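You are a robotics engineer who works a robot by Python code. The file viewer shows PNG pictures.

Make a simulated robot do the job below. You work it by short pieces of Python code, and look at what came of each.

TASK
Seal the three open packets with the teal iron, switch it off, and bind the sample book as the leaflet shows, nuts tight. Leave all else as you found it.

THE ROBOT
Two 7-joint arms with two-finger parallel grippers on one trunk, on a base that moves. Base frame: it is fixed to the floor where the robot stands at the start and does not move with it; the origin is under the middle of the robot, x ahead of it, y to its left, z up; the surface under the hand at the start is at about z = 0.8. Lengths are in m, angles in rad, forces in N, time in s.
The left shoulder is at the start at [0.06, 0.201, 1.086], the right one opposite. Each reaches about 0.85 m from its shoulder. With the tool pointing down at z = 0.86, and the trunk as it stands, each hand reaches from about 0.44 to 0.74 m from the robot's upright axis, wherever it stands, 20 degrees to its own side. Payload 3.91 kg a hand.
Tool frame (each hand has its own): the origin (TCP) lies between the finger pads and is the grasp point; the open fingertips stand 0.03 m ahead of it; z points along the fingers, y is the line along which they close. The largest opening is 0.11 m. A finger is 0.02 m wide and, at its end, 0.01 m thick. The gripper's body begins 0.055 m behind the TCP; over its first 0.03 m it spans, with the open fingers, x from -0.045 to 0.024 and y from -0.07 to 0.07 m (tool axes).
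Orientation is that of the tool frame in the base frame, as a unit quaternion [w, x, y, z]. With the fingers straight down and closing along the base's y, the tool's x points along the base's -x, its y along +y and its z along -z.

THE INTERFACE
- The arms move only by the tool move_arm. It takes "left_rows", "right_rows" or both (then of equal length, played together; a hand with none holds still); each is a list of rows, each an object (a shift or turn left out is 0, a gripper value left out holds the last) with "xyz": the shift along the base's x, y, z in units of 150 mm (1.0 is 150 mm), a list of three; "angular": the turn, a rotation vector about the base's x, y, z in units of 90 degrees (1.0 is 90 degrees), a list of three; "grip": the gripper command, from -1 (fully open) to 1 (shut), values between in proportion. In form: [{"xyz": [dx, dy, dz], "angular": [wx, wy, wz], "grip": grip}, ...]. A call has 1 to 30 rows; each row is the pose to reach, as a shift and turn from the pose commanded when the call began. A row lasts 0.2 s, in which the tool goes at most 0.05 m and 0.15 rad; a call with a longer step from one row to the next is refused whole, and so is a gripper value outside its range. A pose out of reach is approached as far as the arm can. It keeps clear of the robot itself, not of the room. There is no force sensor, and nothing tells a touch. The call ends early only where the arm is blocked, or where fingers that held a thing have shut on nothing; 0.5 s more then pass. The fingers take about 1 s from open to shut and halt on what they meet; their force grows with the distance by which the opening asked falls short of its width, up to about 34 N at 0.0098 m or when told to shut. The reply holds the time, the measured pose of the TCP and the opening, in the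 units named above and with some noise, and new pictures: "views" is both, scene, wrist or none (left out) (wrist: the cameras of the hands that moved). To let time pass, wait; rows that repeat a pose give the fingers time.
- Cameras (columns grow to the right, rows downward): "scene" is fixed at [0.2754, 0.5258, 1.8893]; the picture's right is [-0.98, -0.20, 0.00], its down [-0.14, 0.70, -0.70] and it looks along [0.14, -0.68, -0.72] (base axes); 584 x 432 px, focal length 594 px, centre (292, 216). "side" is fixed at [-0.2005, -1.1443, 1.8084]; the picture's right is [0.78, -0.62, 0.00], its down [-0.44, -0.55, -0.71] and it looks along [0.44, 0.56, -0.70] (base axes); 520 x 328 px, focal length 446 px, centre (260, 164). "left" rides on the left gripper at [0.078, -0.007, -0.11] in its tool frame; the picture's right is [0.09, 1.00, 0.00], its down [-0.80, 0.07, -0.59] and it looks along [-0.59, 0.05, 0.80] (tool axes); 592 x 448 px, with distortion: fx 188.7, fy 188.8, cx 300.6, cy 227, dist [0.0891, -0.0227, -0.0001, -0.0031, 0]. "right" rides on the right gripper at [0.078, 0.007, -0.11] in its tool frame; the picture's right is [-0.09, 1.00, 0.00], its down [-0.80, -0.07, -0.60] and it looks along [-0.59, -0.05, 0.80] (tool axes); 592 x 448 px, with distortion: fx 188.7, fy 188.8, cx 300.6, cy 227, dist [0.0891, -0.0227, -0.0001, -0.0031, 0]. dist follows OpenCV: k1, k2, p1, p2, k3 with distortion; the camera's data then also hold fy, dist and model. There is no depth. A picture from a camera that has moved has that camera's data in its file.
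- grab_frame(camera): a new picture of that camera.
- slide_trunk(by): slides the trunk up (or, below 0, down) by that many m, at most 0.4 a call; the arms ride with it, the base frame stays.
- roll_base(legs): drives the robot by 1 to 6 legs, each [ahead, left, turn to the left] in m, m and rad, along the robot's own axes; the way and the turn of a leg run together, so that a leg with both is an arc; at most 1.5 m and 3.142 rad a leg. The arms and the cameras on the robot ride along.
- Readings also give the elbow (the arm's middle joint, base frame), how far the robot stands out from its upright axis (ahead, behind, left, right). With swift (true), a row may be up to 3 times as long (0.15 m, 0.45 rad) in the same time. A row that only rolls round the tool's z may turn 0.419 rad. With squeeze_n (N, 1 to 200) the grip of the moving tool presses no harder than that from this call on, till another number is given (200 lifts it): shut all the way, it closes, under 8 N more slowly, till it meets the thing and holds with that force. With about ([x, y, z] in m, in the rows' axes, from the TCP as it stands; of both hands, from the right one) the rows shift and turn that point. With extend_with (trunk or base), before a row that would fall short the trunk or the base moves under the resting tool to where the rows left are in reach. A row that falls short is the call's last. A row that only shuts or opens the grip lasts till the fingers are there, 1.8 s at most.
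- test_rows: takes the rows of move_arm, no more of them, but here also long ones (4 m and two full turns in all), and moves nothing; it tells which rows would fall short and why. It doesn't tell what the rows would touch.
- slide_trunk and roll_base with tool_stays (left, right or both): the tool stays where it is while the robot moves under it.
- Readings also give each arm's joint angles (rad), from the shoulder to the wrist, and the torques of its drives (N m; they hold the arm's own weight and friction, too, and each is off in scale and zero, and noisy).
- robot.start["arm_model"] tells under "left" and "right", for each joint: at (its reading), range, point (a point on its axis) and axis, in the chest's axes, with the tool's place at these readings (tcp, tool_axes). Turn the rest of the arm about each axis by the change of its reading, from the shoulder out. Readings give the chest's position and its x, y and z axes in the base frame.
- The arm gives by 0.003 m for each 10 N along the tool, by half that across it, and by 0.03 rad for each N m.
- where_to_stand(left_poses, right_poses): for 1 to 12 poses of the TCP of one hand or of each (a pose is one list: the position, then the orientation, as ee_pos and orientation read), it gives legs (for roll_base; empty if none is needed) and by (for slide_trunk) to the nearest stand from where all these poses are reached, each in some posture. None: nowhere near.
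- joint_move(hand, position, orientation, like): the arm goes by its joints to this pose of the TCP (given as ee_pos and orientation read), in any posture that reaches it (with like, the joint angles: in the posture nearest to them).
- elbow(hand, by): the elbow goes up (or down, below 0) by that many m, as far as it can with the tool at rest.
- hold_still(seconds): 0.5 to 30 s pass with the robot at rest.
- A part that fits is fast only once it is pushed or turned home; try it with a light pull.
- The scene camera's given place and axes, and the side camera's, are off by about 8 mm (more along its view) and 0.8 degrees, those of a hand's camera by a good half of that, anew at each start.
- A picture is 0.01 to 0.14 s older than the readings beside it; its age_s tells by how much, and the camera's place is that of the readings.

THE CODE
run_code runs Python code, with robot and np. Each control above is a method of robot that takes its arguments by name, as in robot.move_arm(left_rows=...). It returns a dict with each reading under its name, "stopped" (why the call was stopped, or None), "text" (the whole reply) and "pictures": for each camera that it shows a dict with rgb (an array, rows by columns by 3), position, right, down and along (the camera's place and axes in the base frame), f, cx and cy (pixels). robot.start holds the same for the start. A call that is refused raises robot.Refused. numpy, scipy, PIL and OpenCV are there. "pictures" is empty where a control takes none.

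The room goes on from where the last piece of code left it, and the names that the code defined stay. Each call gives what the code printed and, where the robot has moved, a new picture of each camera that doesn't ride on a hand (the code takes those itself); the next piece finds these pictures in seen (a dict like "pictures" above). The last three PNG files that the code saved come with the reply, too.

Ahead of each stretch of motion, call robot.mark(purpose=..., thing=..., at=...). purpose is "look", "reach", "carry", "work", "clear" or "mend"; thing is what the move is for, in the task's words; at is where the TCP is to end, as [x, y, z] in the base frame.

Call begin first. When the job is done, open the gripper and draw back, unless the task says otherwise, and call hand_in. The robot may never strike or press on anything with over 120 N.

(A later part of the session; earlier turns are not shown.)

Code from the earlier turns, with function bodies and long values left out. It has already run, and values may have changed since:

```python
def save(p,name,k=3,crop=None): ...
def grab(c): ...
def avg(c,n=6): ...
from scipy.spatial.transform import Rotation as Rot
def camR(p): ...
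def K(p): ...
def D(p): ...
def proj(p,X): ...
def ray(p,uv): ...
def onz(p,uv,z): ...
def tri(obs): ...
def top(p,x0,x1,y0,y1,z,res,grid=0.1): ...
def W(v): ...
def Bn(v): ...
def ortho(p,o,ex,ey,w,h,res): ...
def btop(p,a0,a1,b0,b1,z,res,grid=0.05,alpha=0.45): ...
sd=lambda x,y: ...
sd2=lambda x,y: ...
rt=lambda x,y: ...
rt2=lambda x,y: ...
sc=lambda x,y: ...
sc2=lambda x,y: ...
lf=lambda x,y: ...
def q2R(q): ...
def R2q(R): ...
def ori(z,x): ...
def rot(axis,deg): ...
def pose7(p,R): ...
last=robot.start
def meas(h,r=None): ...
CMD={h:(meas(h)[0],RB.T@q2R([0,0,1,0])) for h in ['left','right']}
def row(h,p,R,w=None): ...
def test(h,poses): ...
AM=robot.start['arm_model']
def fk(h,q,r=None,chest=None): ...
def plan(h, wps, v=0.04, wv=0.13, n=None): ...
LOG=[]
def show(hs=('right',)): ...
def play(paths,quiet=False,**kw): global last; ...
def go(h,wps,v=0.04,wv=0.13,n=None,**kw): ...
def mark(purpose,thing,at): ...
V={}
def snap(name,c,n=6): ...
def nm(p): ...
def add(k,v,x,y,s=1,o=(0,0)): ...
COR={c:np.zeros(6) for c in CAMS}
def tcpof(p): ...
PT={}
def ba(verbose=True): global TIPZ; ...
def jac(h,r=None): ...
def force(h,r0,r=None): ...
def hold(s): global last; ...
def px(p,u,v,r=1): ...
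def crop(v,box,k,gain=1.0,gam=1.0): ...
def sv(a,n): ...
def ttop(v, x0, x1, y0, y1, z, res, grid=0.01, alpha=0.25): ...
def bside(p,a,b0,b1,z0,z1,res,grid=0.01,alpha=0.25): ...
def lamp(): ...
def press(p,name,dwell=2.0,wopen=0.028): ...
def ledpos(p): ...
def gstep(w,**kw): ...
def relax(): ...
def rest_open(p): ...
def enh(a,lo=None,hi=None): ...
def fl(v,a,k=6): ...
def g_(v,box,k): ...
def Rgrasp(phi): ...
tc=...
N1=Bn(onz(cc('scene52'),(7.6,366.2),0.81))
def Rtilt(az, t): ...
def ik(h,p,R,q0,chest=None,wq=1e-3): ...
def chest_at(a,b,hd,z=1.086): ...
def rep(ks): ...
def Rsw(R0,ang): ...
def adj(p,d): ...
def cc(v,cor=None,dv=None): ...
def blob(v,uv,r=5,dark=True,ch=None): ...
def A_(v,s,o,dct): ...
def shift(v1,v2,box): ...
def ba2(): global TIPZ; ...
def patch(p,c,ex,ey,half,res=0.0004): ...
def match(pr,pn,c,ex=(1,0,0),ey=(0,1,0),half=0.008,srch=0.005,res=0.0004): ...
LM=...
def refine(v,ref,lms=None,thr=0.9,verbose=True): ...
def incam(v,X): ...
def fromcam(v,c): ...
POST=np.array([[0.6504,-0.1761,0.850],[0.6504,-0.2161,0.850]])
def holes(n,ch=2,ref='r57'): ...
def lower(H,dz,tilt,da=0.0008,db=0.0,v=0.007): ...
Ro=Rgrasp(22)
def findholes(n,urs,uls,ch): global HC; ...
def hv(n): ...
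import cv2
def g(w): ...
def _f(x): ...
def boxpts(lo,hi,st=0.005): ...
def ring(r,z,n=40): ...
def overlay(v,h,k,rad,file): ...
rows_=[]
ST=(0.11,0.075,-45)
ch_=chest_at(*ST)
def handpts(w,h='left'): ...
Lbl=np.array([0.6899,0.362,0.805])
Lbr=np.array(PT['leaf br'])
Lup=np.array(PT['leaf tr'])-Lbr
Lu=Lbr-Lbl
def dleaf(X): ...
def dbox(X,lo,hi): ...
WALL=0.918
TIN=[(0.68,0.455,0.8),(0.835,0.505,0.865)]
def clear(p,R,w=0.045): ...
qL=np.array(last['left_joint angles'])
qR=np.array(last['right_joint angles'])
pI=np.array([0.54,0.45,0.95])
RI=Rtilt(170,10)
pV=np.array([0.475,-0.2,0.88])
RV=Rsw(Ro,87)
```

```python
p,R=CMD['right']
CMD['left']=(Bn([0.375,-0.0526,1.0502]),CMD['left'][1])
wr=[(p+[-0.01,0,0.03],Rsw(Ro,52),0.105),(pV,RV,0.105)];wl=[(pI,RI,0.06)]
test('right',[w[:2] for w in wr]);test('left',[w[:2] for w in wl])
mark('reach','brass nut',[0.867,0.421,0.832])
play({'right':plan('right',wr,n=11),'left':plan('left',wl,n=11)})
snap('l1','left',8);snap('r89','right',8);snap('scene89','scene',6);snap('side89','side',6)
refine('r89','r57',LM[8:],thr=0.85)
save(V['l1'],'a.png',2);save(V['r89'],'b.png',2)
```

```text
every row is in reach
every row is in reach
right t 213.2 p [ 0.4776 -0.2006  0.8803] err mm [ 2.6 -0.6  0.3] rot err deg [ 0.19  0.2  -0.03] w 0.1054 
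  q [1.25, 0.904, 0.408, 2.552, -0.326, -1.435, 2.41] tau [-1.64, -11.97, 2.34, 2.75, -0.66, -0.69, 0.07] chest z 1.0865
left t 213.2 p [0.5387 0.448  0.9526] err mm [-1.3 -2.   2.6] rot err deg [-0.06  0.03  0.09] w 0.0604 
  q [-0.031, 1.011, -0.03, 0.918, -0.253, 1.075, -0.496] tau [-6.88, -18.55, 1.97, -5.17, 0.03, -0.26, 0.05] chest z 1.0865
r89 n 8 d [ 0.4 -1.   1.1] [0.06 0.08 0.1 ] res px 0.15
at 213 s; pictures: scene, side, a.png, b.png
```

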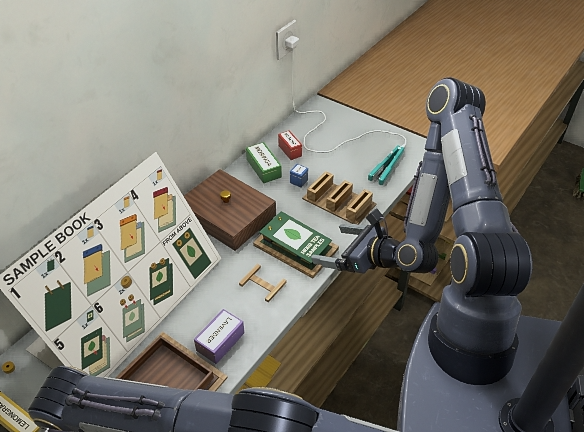

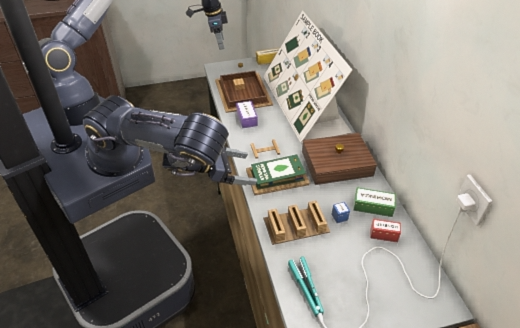

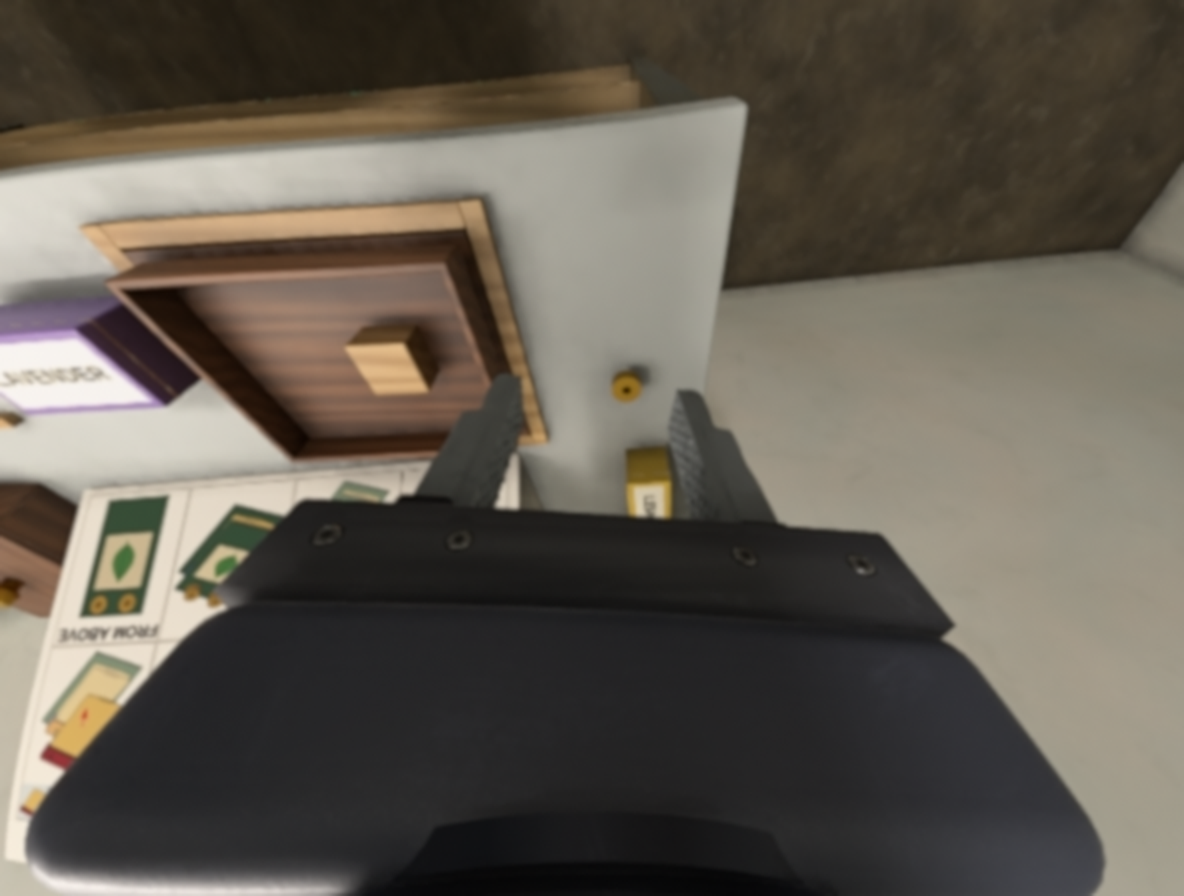

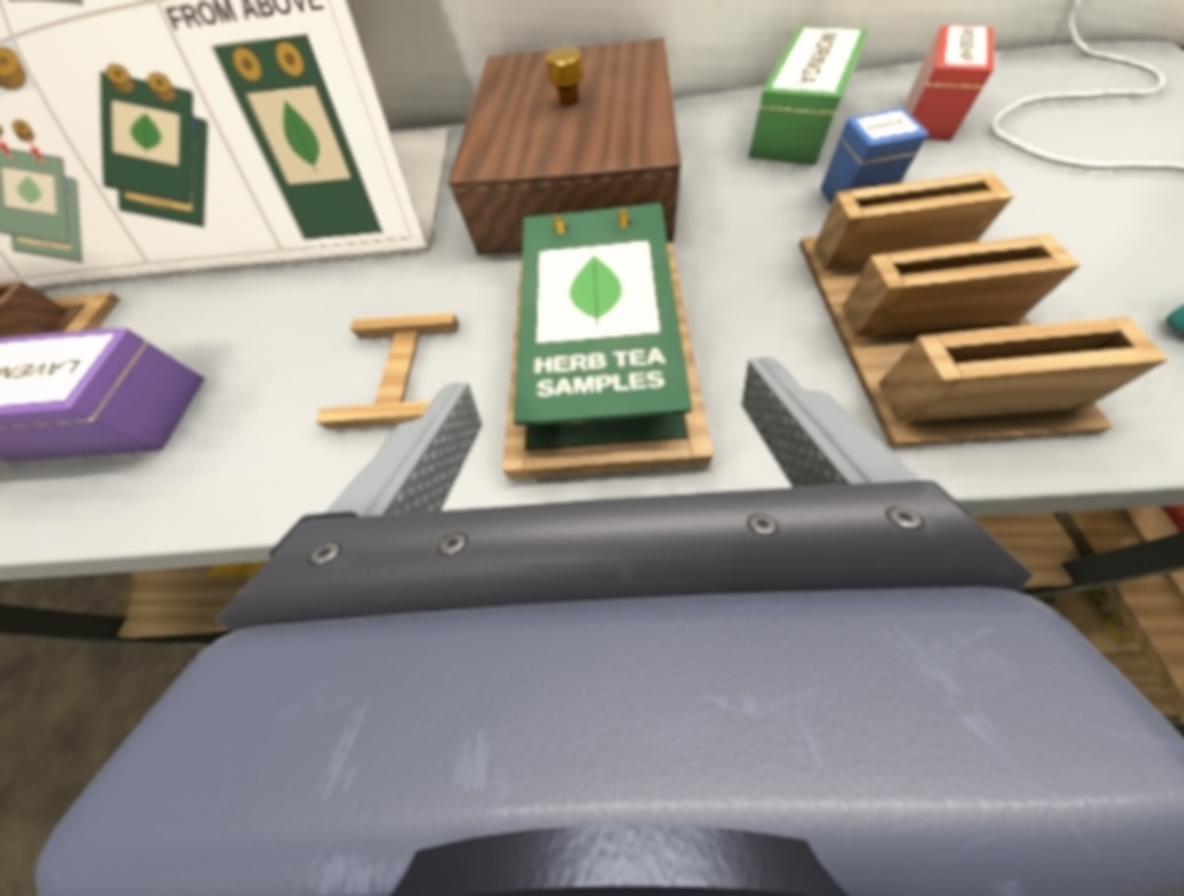

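```python
x0,y0,h0=last['robot x, y, heading'];tg=W([ST[0],ST[1],0])[:2]-[x0,y0];th=np.radians(ST[2]-24.2)-h0
Vm=np.array([[np.sin(th)/th,-(1-np.cos(th))/th],[(1-np.cos(th))/th,np.sin(th)/th]]);leg=[*map(float,np.linalg.solve(Vm,tg)),float(th)];print(tg,leg)
r=robot.roll_base(legs=[leg],tool_stays='both');last=r;LOG.append(r);print(r['text'],r['stopped'])
for h in ('left','right'): print(h,meas(h)[0],CMD[h][0],np.degrees(Rot.from_matrix(meas(h)[1]@CMD[h][1].T).as_rotvec()))
snap('l2','left',8);snap('r90','right',8)
save(V['l2'],'a.png',2);save(V['r90'],'b.png',2)
```

```text
[0.1338 0.0252] [0.10195939682299544, 0.10273779360712741, -1.2057678423800762]
time: 223.3
left_ee_pos: [0.671, 0.2003, 0.9512]
left_orientation: [0.083, 0.287, 0.954, -0.025]
left_gripper_width: 0.0604
left_joint angles: [1.283, 0.101, -0.497, 2.007, 0.452, 0.677, -1.492]
left_joint torques: [-0.19, -10.37, -0.47, -3.82, 0.03, -0.06, 0.05]
left_elbow: [0.4773, 0.0951, 1.3916]
right_ee_pos: [0.3561, -0.3719, 0.8795]
right_orientation: [0.108, 0.827, -0.173, 0.524]
right_gripper_width: 0.1054
right_joint angles: [0.29, 1.269, 0.609, 2.142, -0.117, -0.86, 2.035]
right_joint torques: [-4.58, -12.41, 4.9, 0.43, -0.76, -0.51, 0.06]
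right_elbow: [-0.0339, -0.4343, 1.1516]
trunk travel left (down, up): [-0.53, 0.06]
robot x, y, heading: [0.1338, 0.0275, -1.189]
stands out: [0.521, 0.287, 0.619, 0.394]
chest position: [0.1371, 0.0264, 1.0863]
chest axes: [[0.3707, -0.9287, -0.0037], [0.9287, 0.3707, -0.0034], [0.0045, -0.0022, 1.0]] None
left [0.5299 0.4578 0.9512] [0.54 0.45 0.95] [0.0058 0.0541 0.7131]
right [ 0.4773 -0.1932  0.8795] [ 0.475 -0.2    0.88 ] [0.1513 0.3148 0.6667]
at 223 s; pictures: scene, side, a.png, b.png
```

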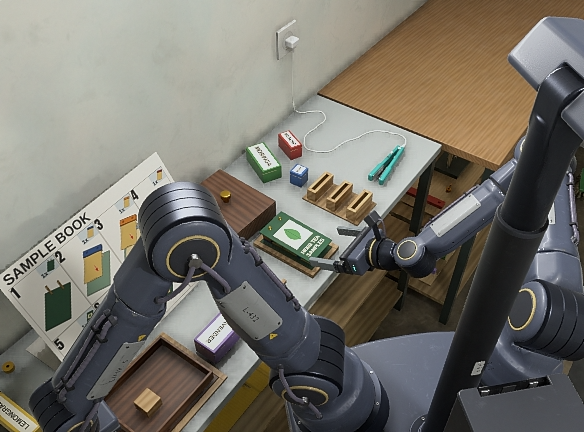

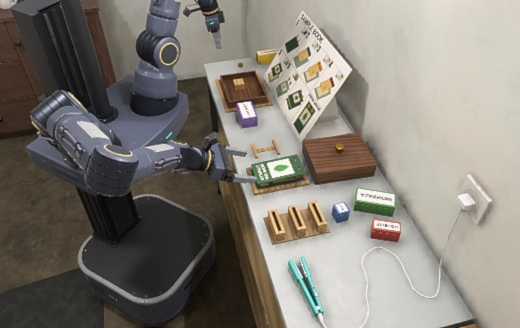

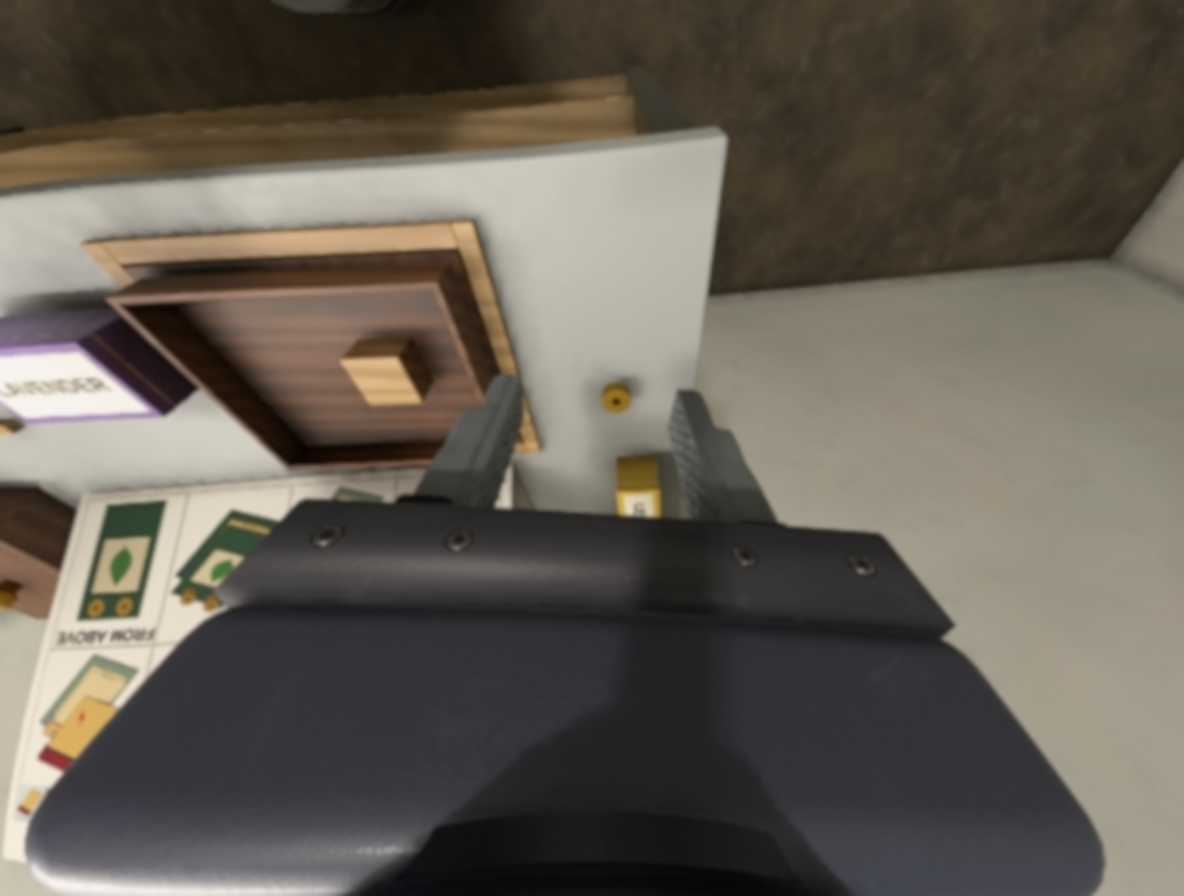

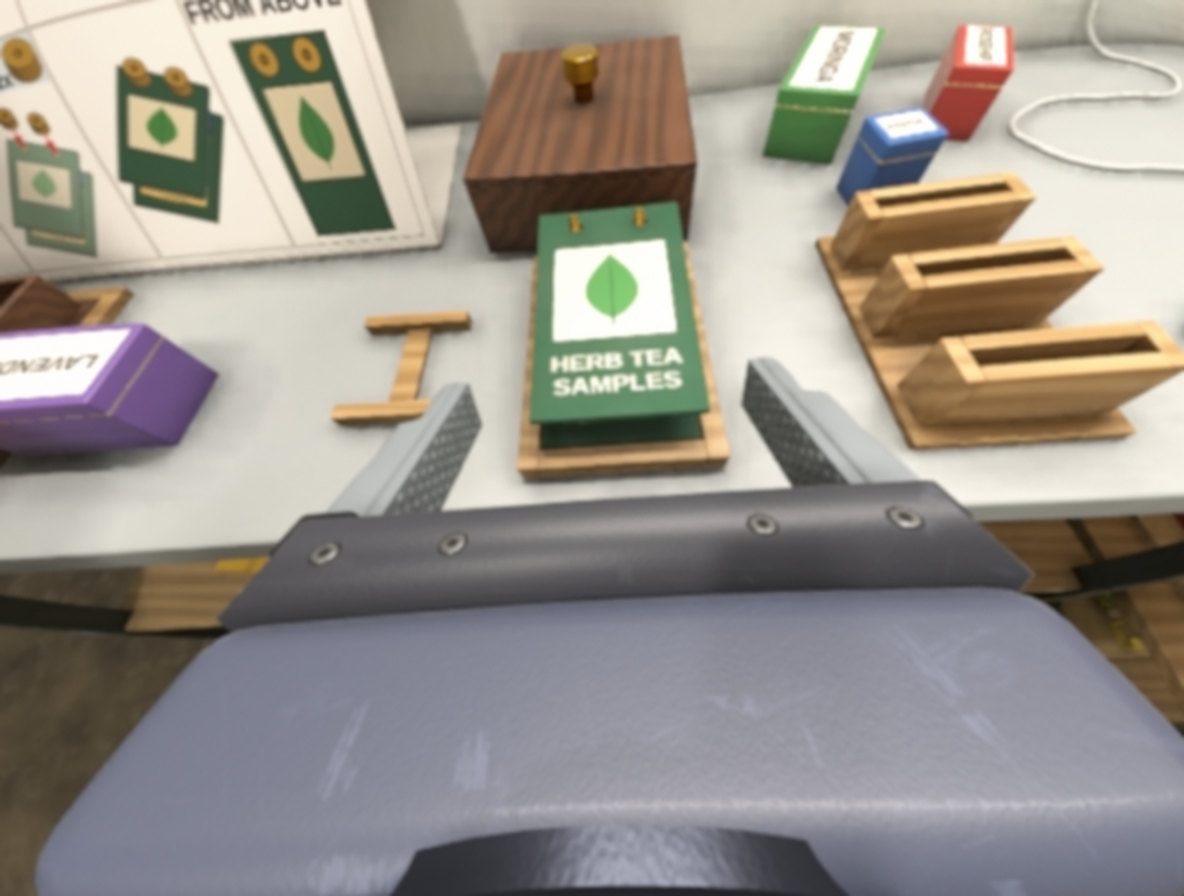

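```python
refine('r90','r89',LM[8:],thr=0.85)
for v_,u_ in (('l1',(313.3,195)),('l2',(308,200.7))):
    u_=blob(v_,u_,3,ch=0);print(v_,u_,Bn(onz(cc(v_),u_,0.81)),tcpof(v_)[0])
    X,e=tri([(cc(v_),u_),(cc('side88'),(195+318/7,5+414/7))]);print(Bn(X),e)
CMD['left']=tcpof('l2');CMD['right']=tcpof('r90')
for h in CMD: CMD[h]=(CMD[h][0],Rot.from_matrix(CMD[h][1]).as_matrix())
RN1=Rtilt(150,20);pN1=tc([0.875,0.417,0.808],RN1)
pre=pN1-0.13*RN1[:,2]+[0,0.012,0];print(pre)
P_=plan('left',[(pre,RN1,0.05)],v=0.035)
print([clear(x[0],x[1],0.06).tolist() for x in P_]);r=test('left',[(pre,RN1),(pN1,RN1)])
sv(crop('l1',(250,170,370,270),9),'a.png')
```

```text
r90 n 12 d [-0.4 -0.7  0. ] [ 0.04 -0.11  0.08] res px 0.16
l1 [313.3574 195.2159] [0.6247 0.4612 0.81  ] [0.5401 0.4486 0.9516]
[0.6194 0.4607 0.814 ] [array([-0.3, -1.2]), array([ 0.3, -0.3])]
l2 [308.2102 200.9735] [0.6252 0.4603 0.81  ] [0.5305 0.4562 0.9511]
[0.6192 0.46   0.8145] [array([-0.3, -1.2]), array([ 0.3, -0.3])]
[0.8288 0.4557 0.9546]
[[0.315, 0.17, 0.11], [0.283, 0.144, 0.082], [0.25, 0.118, 0.064], [0.217, 0.094, 0.056], [0.185, 0.071, 0.056], [0.153, 0.052, 0.057], [0.12, 0.043, 0.057], [0.085, 0.046, 0.057], [0.051, 0.032, 0.059]]
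every row is in reach
at 223 s; pictures: scene, side, a.png
```

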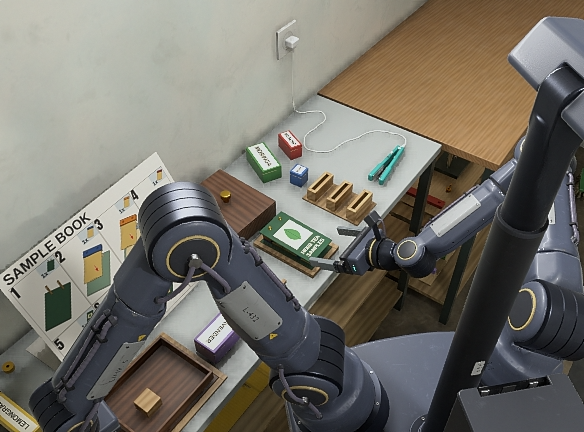

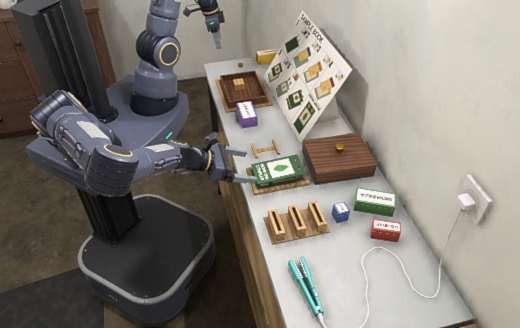

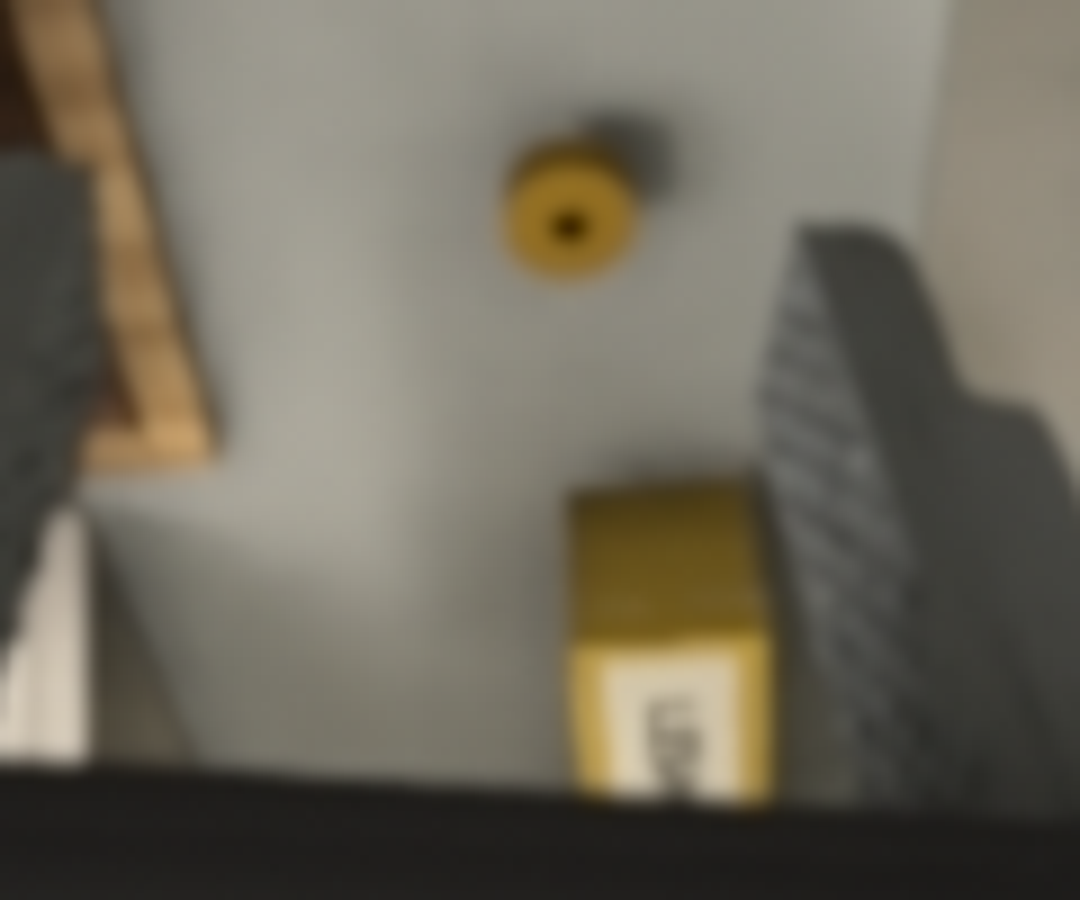

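```python
go('left',[((0.775,0.46,0.955),Rtilt(152,19),0.05)],v=0.035)
snap('l3','left',8);snap('scene91','scene',4);snap('side91','side',4)
save(V['l3'],'a.png',2)
print(proj(cc('l3'),W(np.array([N1,[WALL,0.42,0.8],[WALL,0.52,0.8],Lbl,Lbl+0.5*Lup,Lbl+Lup])))*2)
```

```text
left t 225.3 p [0.7754 0.4594 0.955 ] err mm [ 0.4 -0.6  0. ] rot err deg [-0.24  0.25 -0.21] w 0.0504 
  q [1.18, 0.515, -0.326, 1.26, 0.518, 0.958, -1.419] tau [-1.3, -17.45, -0.05, -4.93, 0.32, -0.17, -0.03] chest z 1.0863
[[605.7952 375.9957]
 [627.7714 400.1146]
 [744.9995 368.2333]
 [342.9287 121.2395]
 [394.7366 434.4551]
 [437.2781 823.3797]]
at 225 s; pictures: scene, side, a.png
```

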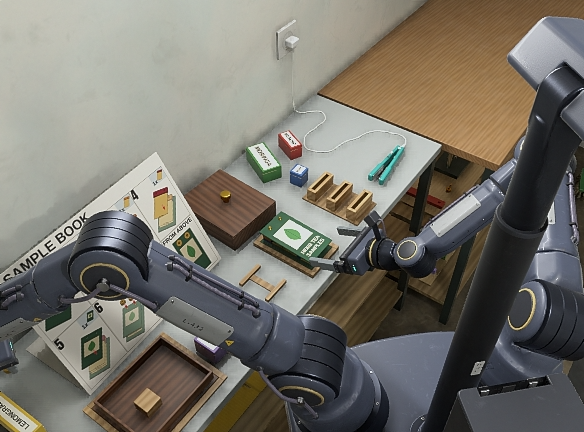

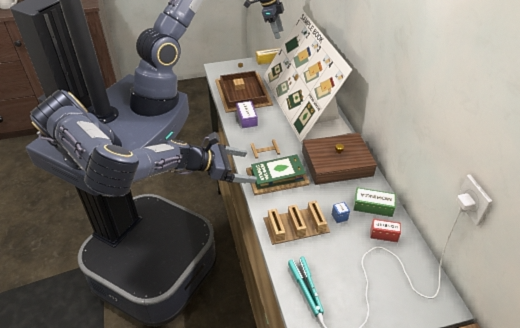

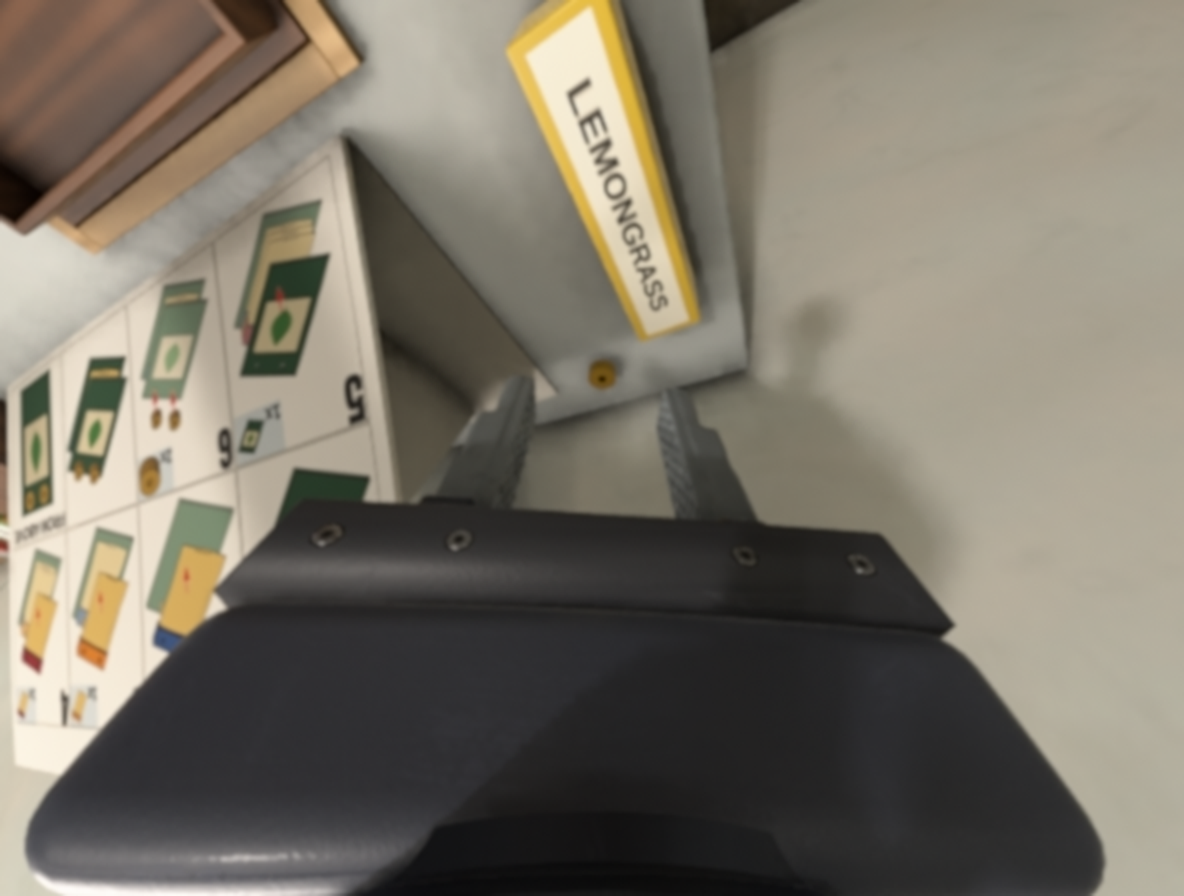

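```python
uN3=blob('l3',(301.5,188.3),2.5,ch=0);uNs=blob('scene88',(54/7,270+673/7),2.5,ch=0) if False else np.array((54/7,270+673/7))
X,e=tri([(cc('l3'),uN3),(cc('scene88'),uNs)]);print(Bn(X),e,Bn(onz(cc('l3'),uN3,0.812)))
X,e=tri([(cc('l3'),(508/2,50/2)),(cc('l1'),(250+572/9,170+643/9))]);print('tin corner',Bn(X),e,[Bn(onz(cc('l3'),u_,Bn(X)[2])) for u_ in ((321,170.5),(350,161))])
pN1=tc([0.874,0.415,0.808],RN1)
w1=[(pN1-0.11*RN1[:,2]+[-0.004,0.012,0],RN1,0.046),(pN1-0.04*RN1[:,2]+[0,0.003,0],RN1,0.044)]
P_=plan('left',w1,v=0.022);print([clear(x[0],x[1],0.05).tolist() for x in P_])
play({'left':P_})
snap('l4','left',8);snap('scene92','scene',4)
save(V['l4'],'a.png',2);sv(crop('scene92',(0,250,160,432),6),'b.png')
```

```text
[0.8655 0.4173 0.8218] [array([-0.4, -0.6]), array([-0.5, -0.3])] [0.8755 0.4134 0.812 ]
tin corner [0.6961 0.4571 0.8434] [array([ 0.6, -0.7]), array([-0.3,  0.1])] [array([0.8277, 0.4619, 0.8434]), array([0.8278, 0.4972, 0.8434])]
[[0.086, 0.047, 0.055], [0.067, 0.033, 0.049], [0.053, 0.026, 0.041], [0.044, 0.023, 0.034], [0.036, 0.022, 0.028], [0.03, 0.02, 0.028], [0.028, 0.024, 0.023]]
left t 228.1 p [0.8521 0.4291 0.8715] err mm [-2.4 -0.2  1.5] rot err deg [-0.13 -0.28  0.03] w 0.0442 
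  q [1.141, 0.798, -0.272, 1.016, 0.538, 0.883, -1.351] tau [-2.72, -19.67, -0.04, -5.03, 0.28, -0.18, -0.03] chest z 1.0863
at 228 s; pictures: scene, side, a.png, b.png
```

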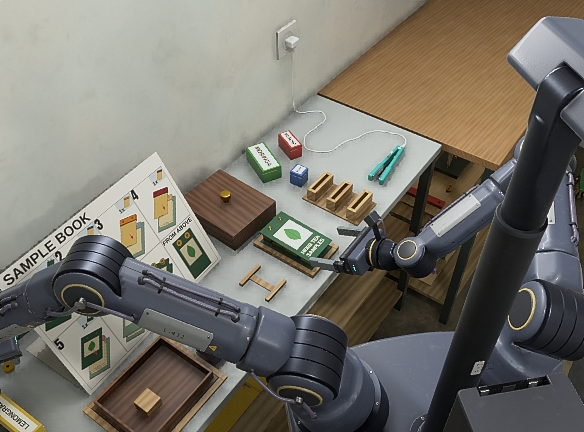

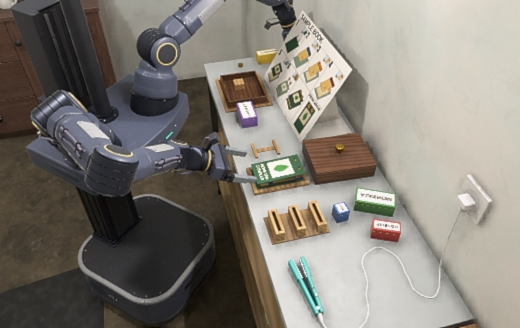

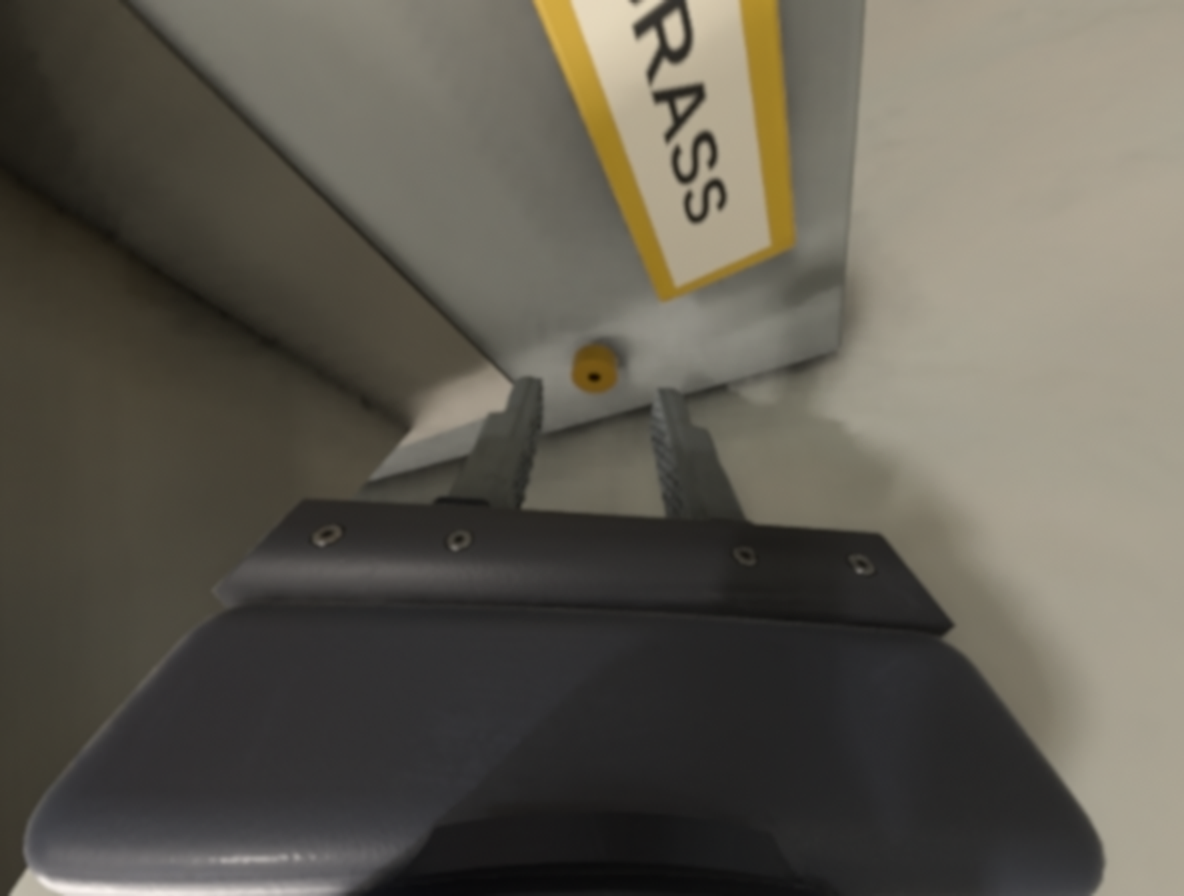

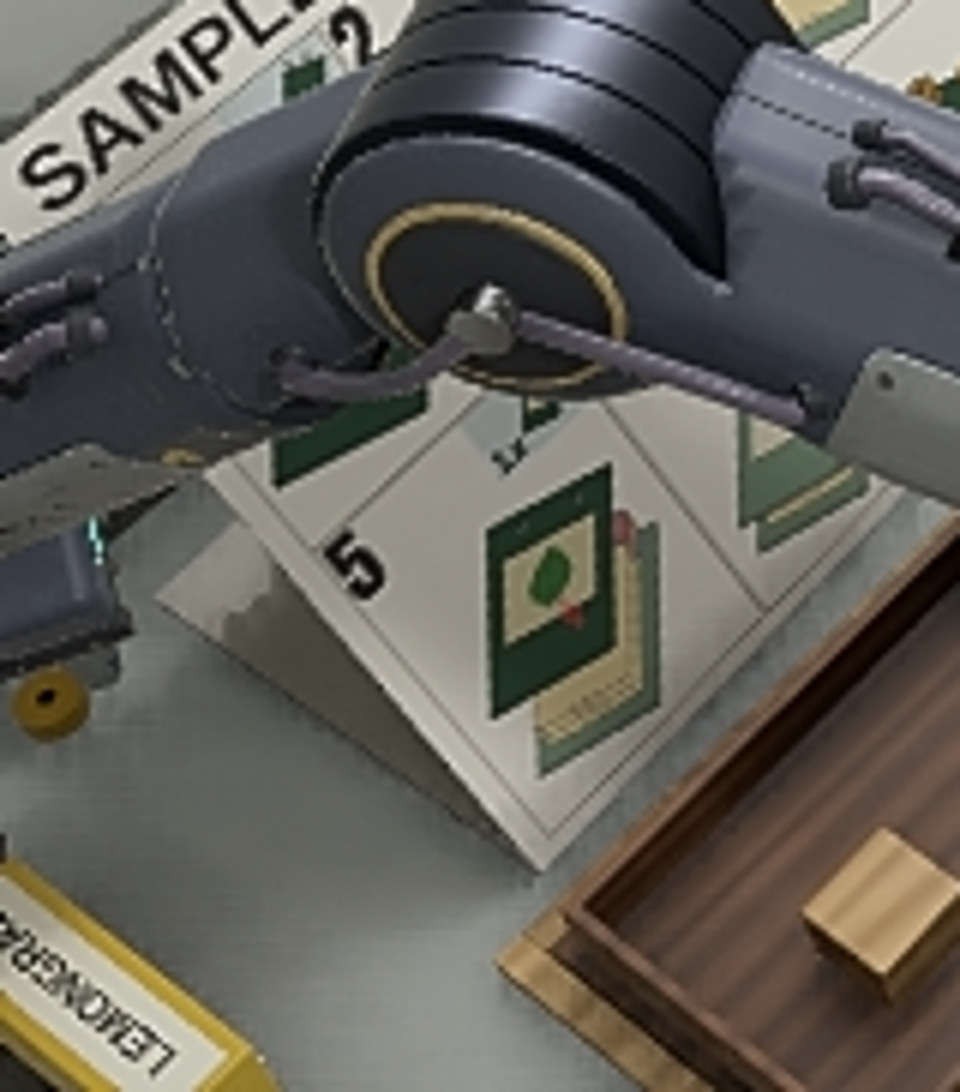

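```python
print({k:(np.round(v[:3]*1000,1),np.round(np.degrees(v[3:]),2)) for k,v in COR.items()})
def tproj(v,Xt,cor=None):
    t_,R_=tcpof(v);return proj(cc(v,cor,{}),W(np.array(Xt)@R_.T+t_))
for v_ in ('l4','r88'):
    w_=V[v_]['w'];print(v_,tproj(v_,[[0.01,-w_/2,0.03],[0.01,w_/2,0.03],[-0.01,-w_/2,0.03],[-0.01,w_/2,0.03]]))
sv(crop('l4',(235,160,365,265),9,1.6),'a.png')
sv(np.hstack([crop('r88',(205,175,255,235),11),crop('r88',(360,165,410,225),11)]),'b.png')
sv(np.hstack([crop('left88',(195,170,245,230),11,1.5),crop('left88',(350,185,400,245),11,1.5)]),'c.png')
w_=0.11;print(tproj('left88',[[0.01,-w_/2,0.03],[0.01,w_/2,0.03],[-0.01,-w_/2,0.03],[-0.01,w_/2,0.03]]))
```

```text
{'scene': (array([-1.2, -2.3,  5.6]), array([-0.13, -0.  ,  0.17])), 'side': (array([ 7.6, -9.1, -5. ]), array([ 0.09, -0.1 , -0.25])), 'left': (array([1.9, 2. , 1.7]), array([-0.11, -0.02, -0.16])), 'right': (array([-2.9,  5.2,  6.9]), array([-0.28, -0.03, -0.01]))}
l4 [[271.601  187.004 ]
 [326.7625 191.4622]
 [271.8181 208.7668]
 [322.8651 212.536 ]]
r88 [[235.1239 189.5921]
 [372.6123 178.1812]
 [242.3043 211.5559]
 [369.0106 201.7985]]
[[228.4886 183.1687]
 [367.0939 194.3869]
 [232.0703 205.7007]
 [360.193  215.1666]]
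at 228 s; pictures: a.png, b.png, c.png
```

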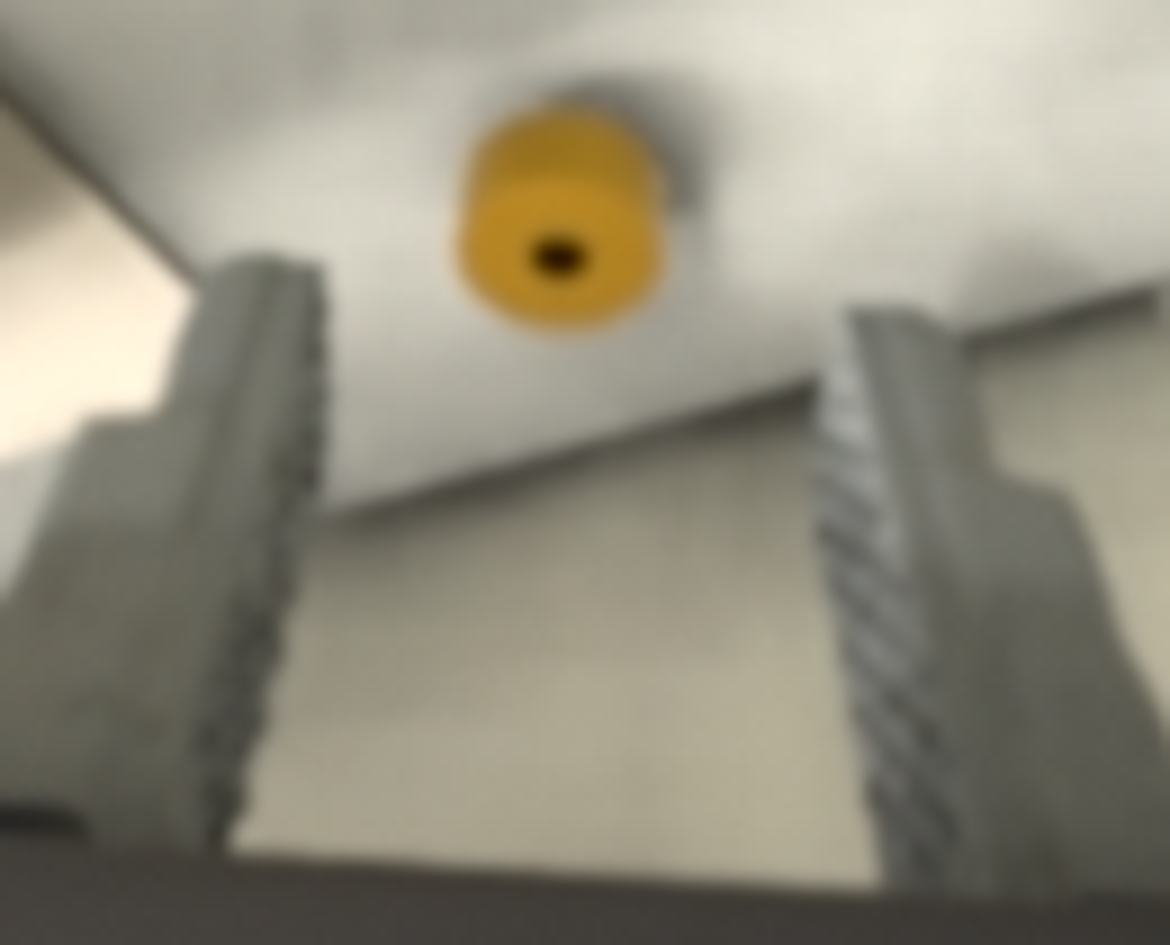

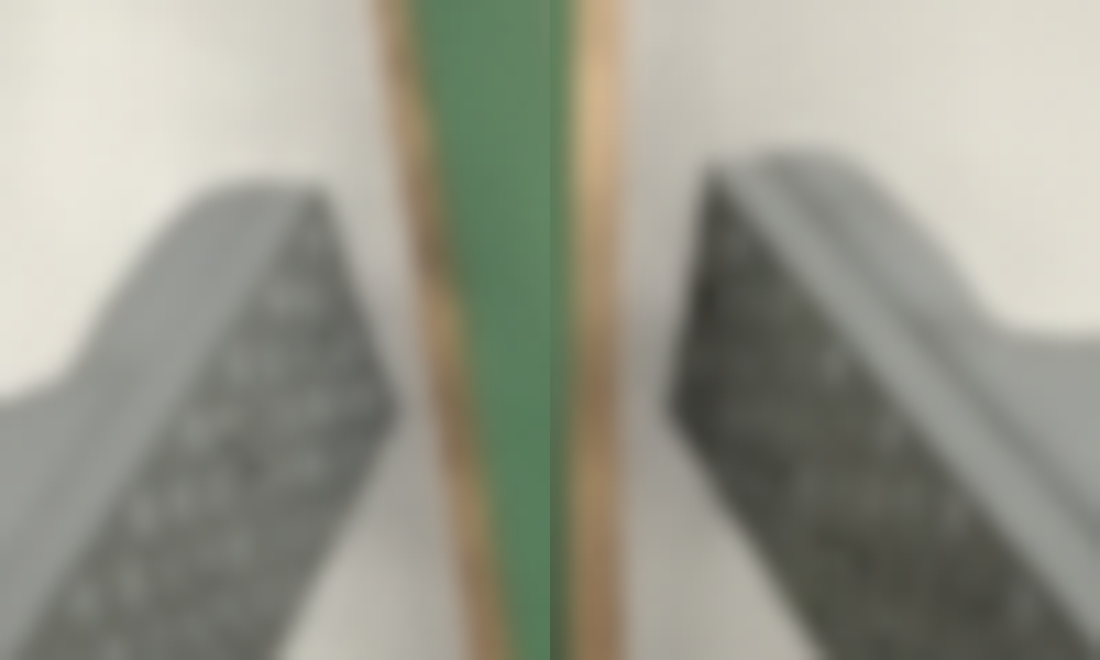

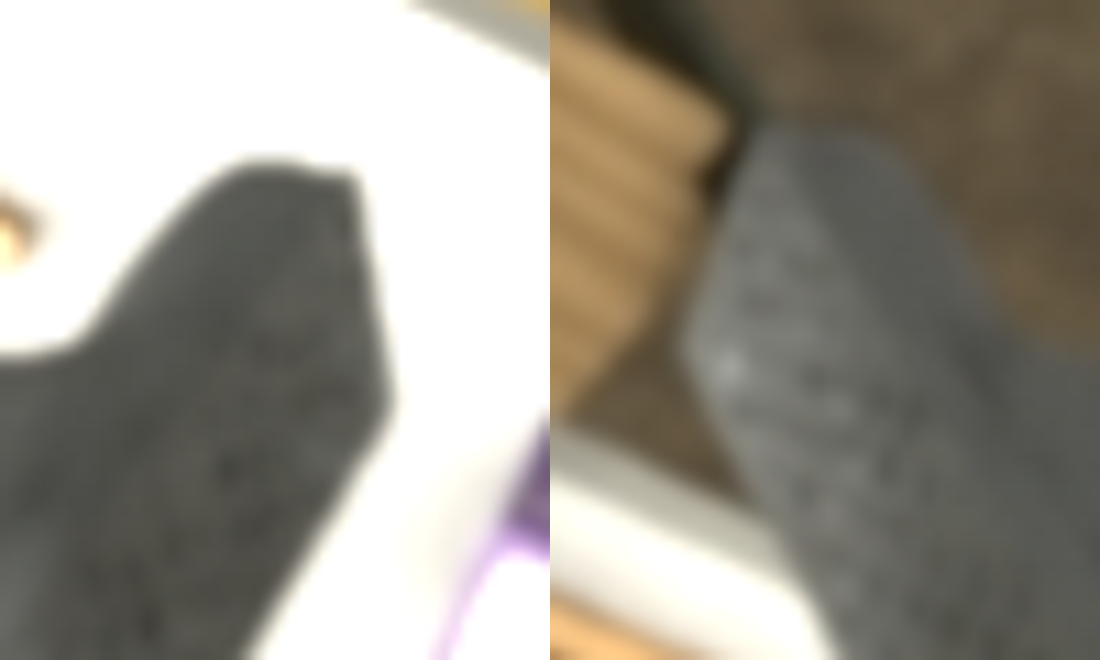

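```python
uN4=blob('l4',(297.2,188.6),4,ch=0);print(uN4,uN3)
X,e=tri([(cc('l3'),uN3),(cc('l4'),uN4)]);print(Bn(X),e)
X,e=tri([(cc('l3'),uN3),(cc('l4'),uN4),(cc('scene88'),uNs)]);print(Bn(X),e)
for z_ in (0.810,0.812,0.814,0.816): print(z_,Bn(onz(cc('l3'),uN3,z_)),Bn(onz(cc('l4'),uN4,z_)),Bn(onz(cc('scene88'),uNs,z_)),np.linalg.norm(onz(cc('l4'),(235+457/9,187.7),z_)-onz(cc('l4'),(235+666/9,189),z_)))
# table-level points seen twice
for nm,ob in {'table corner far':[('l3',(373,185)),('l4',(418.5,176))],'tin far1':[('l3',(321.7,170.3)),('l4',(332,151))],'tin far2':[('l3',(350,161)),('l4',(398,122.5))],'tray frame':[('l3',(181.5,31.5)),('l1',(275,220.5)),('l2',(270.3,225))],'leaf bl':[('l3',(171,67)),('l1',(258,227))]}.items():
    X,e=tri([(cc(v_),u_) for v_,u_ in ob]);print(nm,Bn(X),e)
print(tcpof('l4')[0],CMD['left'][0])
sv(crop('l3',(250,150,390,230),8,1.4),'a.png');sv(crop('l4',(280,100,430,210),8,1.4),'b.png')
```

```text
[297.1974 188.6714] [301.0661 189.633 ]
[0.8795 0.4116 0.8076] [array([0. , 0.1]), array([-0.1, -0.1])]
[0.8678 0.417  0.8197] [array([ 0. , -0.5]), array([-0.9, -0.7]), array([-0.7, -0.4])]
0.81 [0.8772 0.4126 0.81  ] [0.8776 0.4127 0.81  ] [0.8733 0.4152 0.81  ] 0.023449938708335574
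0.812 [0.8755 0.4134 0.812 ] [0.8758 0.4137 0.812 ] [0.8718 0.4155 0.812 ] 0.02310937180593497
0.814 [0.8737 0.4142 0.814 ] [0.8741 0.4146 0.814 ] [0.8702 0.4158 0.814 ] 0.022768804903534376
0.816 [0.872  0.4151 0.816 ] [0.8723 0.4156 0.816 ] [0.8687 0.4161 0.816 ] 0.022428238001133846
table corner far [0.9116 0.5201 0.808 ] [array([ 0. , -0.2]), array([-0.1,  0.4])]
tin far1 [0.8318 0.4617 0.8381] [array([0., 0.]), array([-0., -0.])]
tin far2 [0.8226 0.4975 0.85  ] [array([-0. , -0.1]), array([0.1, 0.2])]
tray frame [0.6796 0.3889 0.8051] [array([ 0.8, -1.2]), array([-0.9,  0.5]), array([ 0.4, -0.1])]
leaf bl [0.6931 0.3566 0.8047] [array([-0.2,  0.3]), array([ 0.2, -0.1])]
[0.8523 0.4285 0.8708] [0.8545 0.4293 0.87  ]
at 228 s; pictures: a.png, b.png
```

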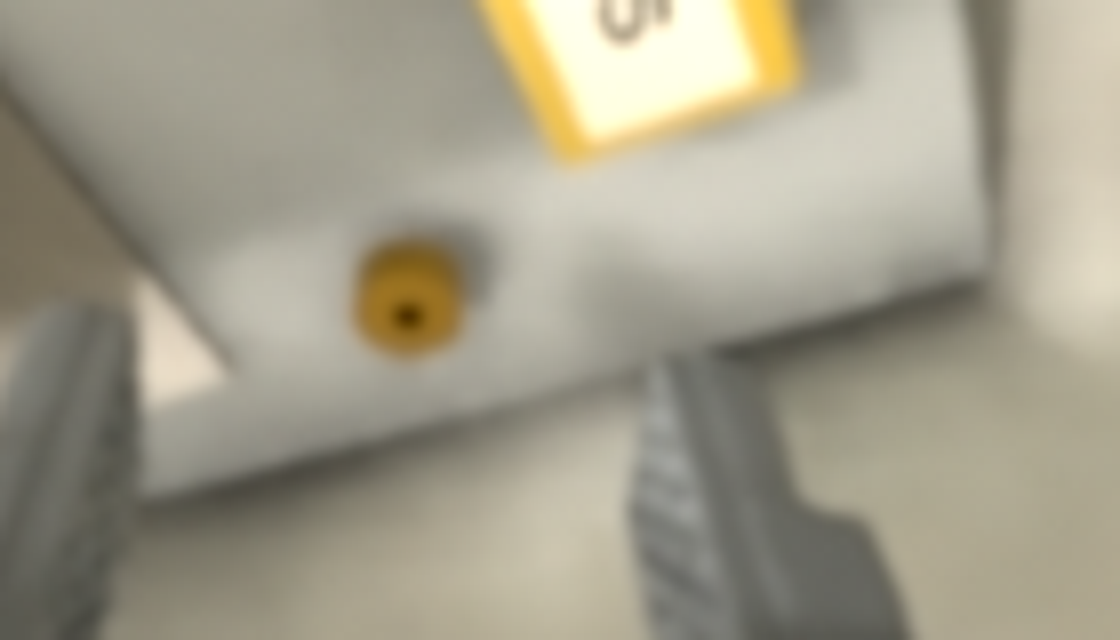

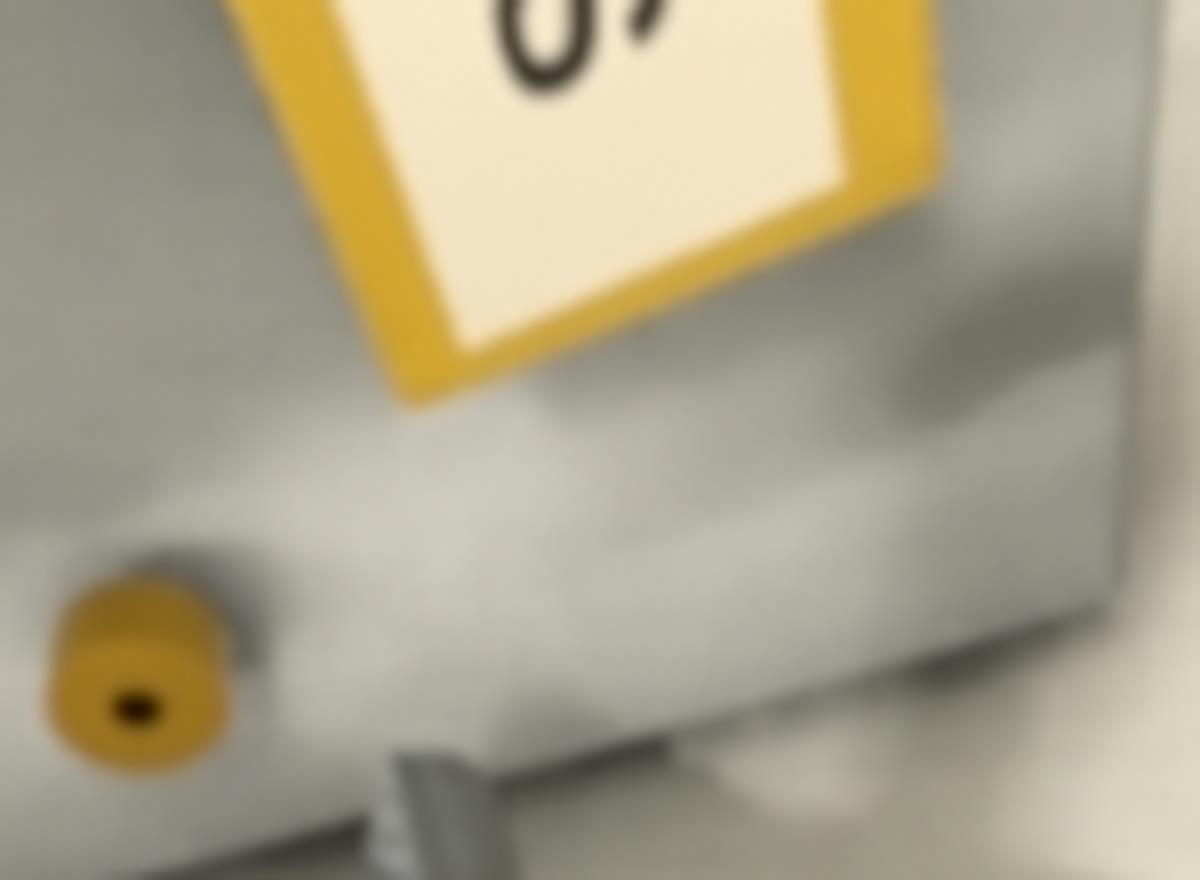

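```python
pN1=np.array([0.8688,0.4186,0.8342])
go('left',[(pN1,RN1,0.038)],v=0.014)
snap('l5','left',8);snap('scene93','scene',4)
sv(crop('l5',(235,160,365,265),9,1.4),'a.png')
t_,R_=tcpof('l5');print(t_)
uN5=blob('l5',proj(cc('l5'),W([0.8745,0.4144,0.8135])),5,ch=0);print(uN5)
X,e=tri([(cc('l3'),uN3),(cc('l4'),uN4),(cc('l5'),uN5)]);print(Bn(X),e,(Bn(X)-t_)@R_)
```

```text
left t 229.5 p [0.8668 0.4193 0.8332] err mm [-2.   0.7 -1. ] rot err deg [-0.12 -0.03  0.07] w 0.0372 
  q [1.138, 0.897, -0.262, 0.942, 0.541, 0.853, -1.333] tau [-2.81, -20.07, -0.2, -5.05, 0.23, -0.08, 0.02] chest z 1.0863
[0.8662 0.4185 0.8339]
[298.0298 208.0753]
[0.8695 0.4165 0.819 ] [array([0.2, 0. ]), array([-0.6,  0.1]), array([ 0.4, -0.1])] [ 0.0015 -0.      0.0153]
at 230 s; pictures: scene, side, a.png
```

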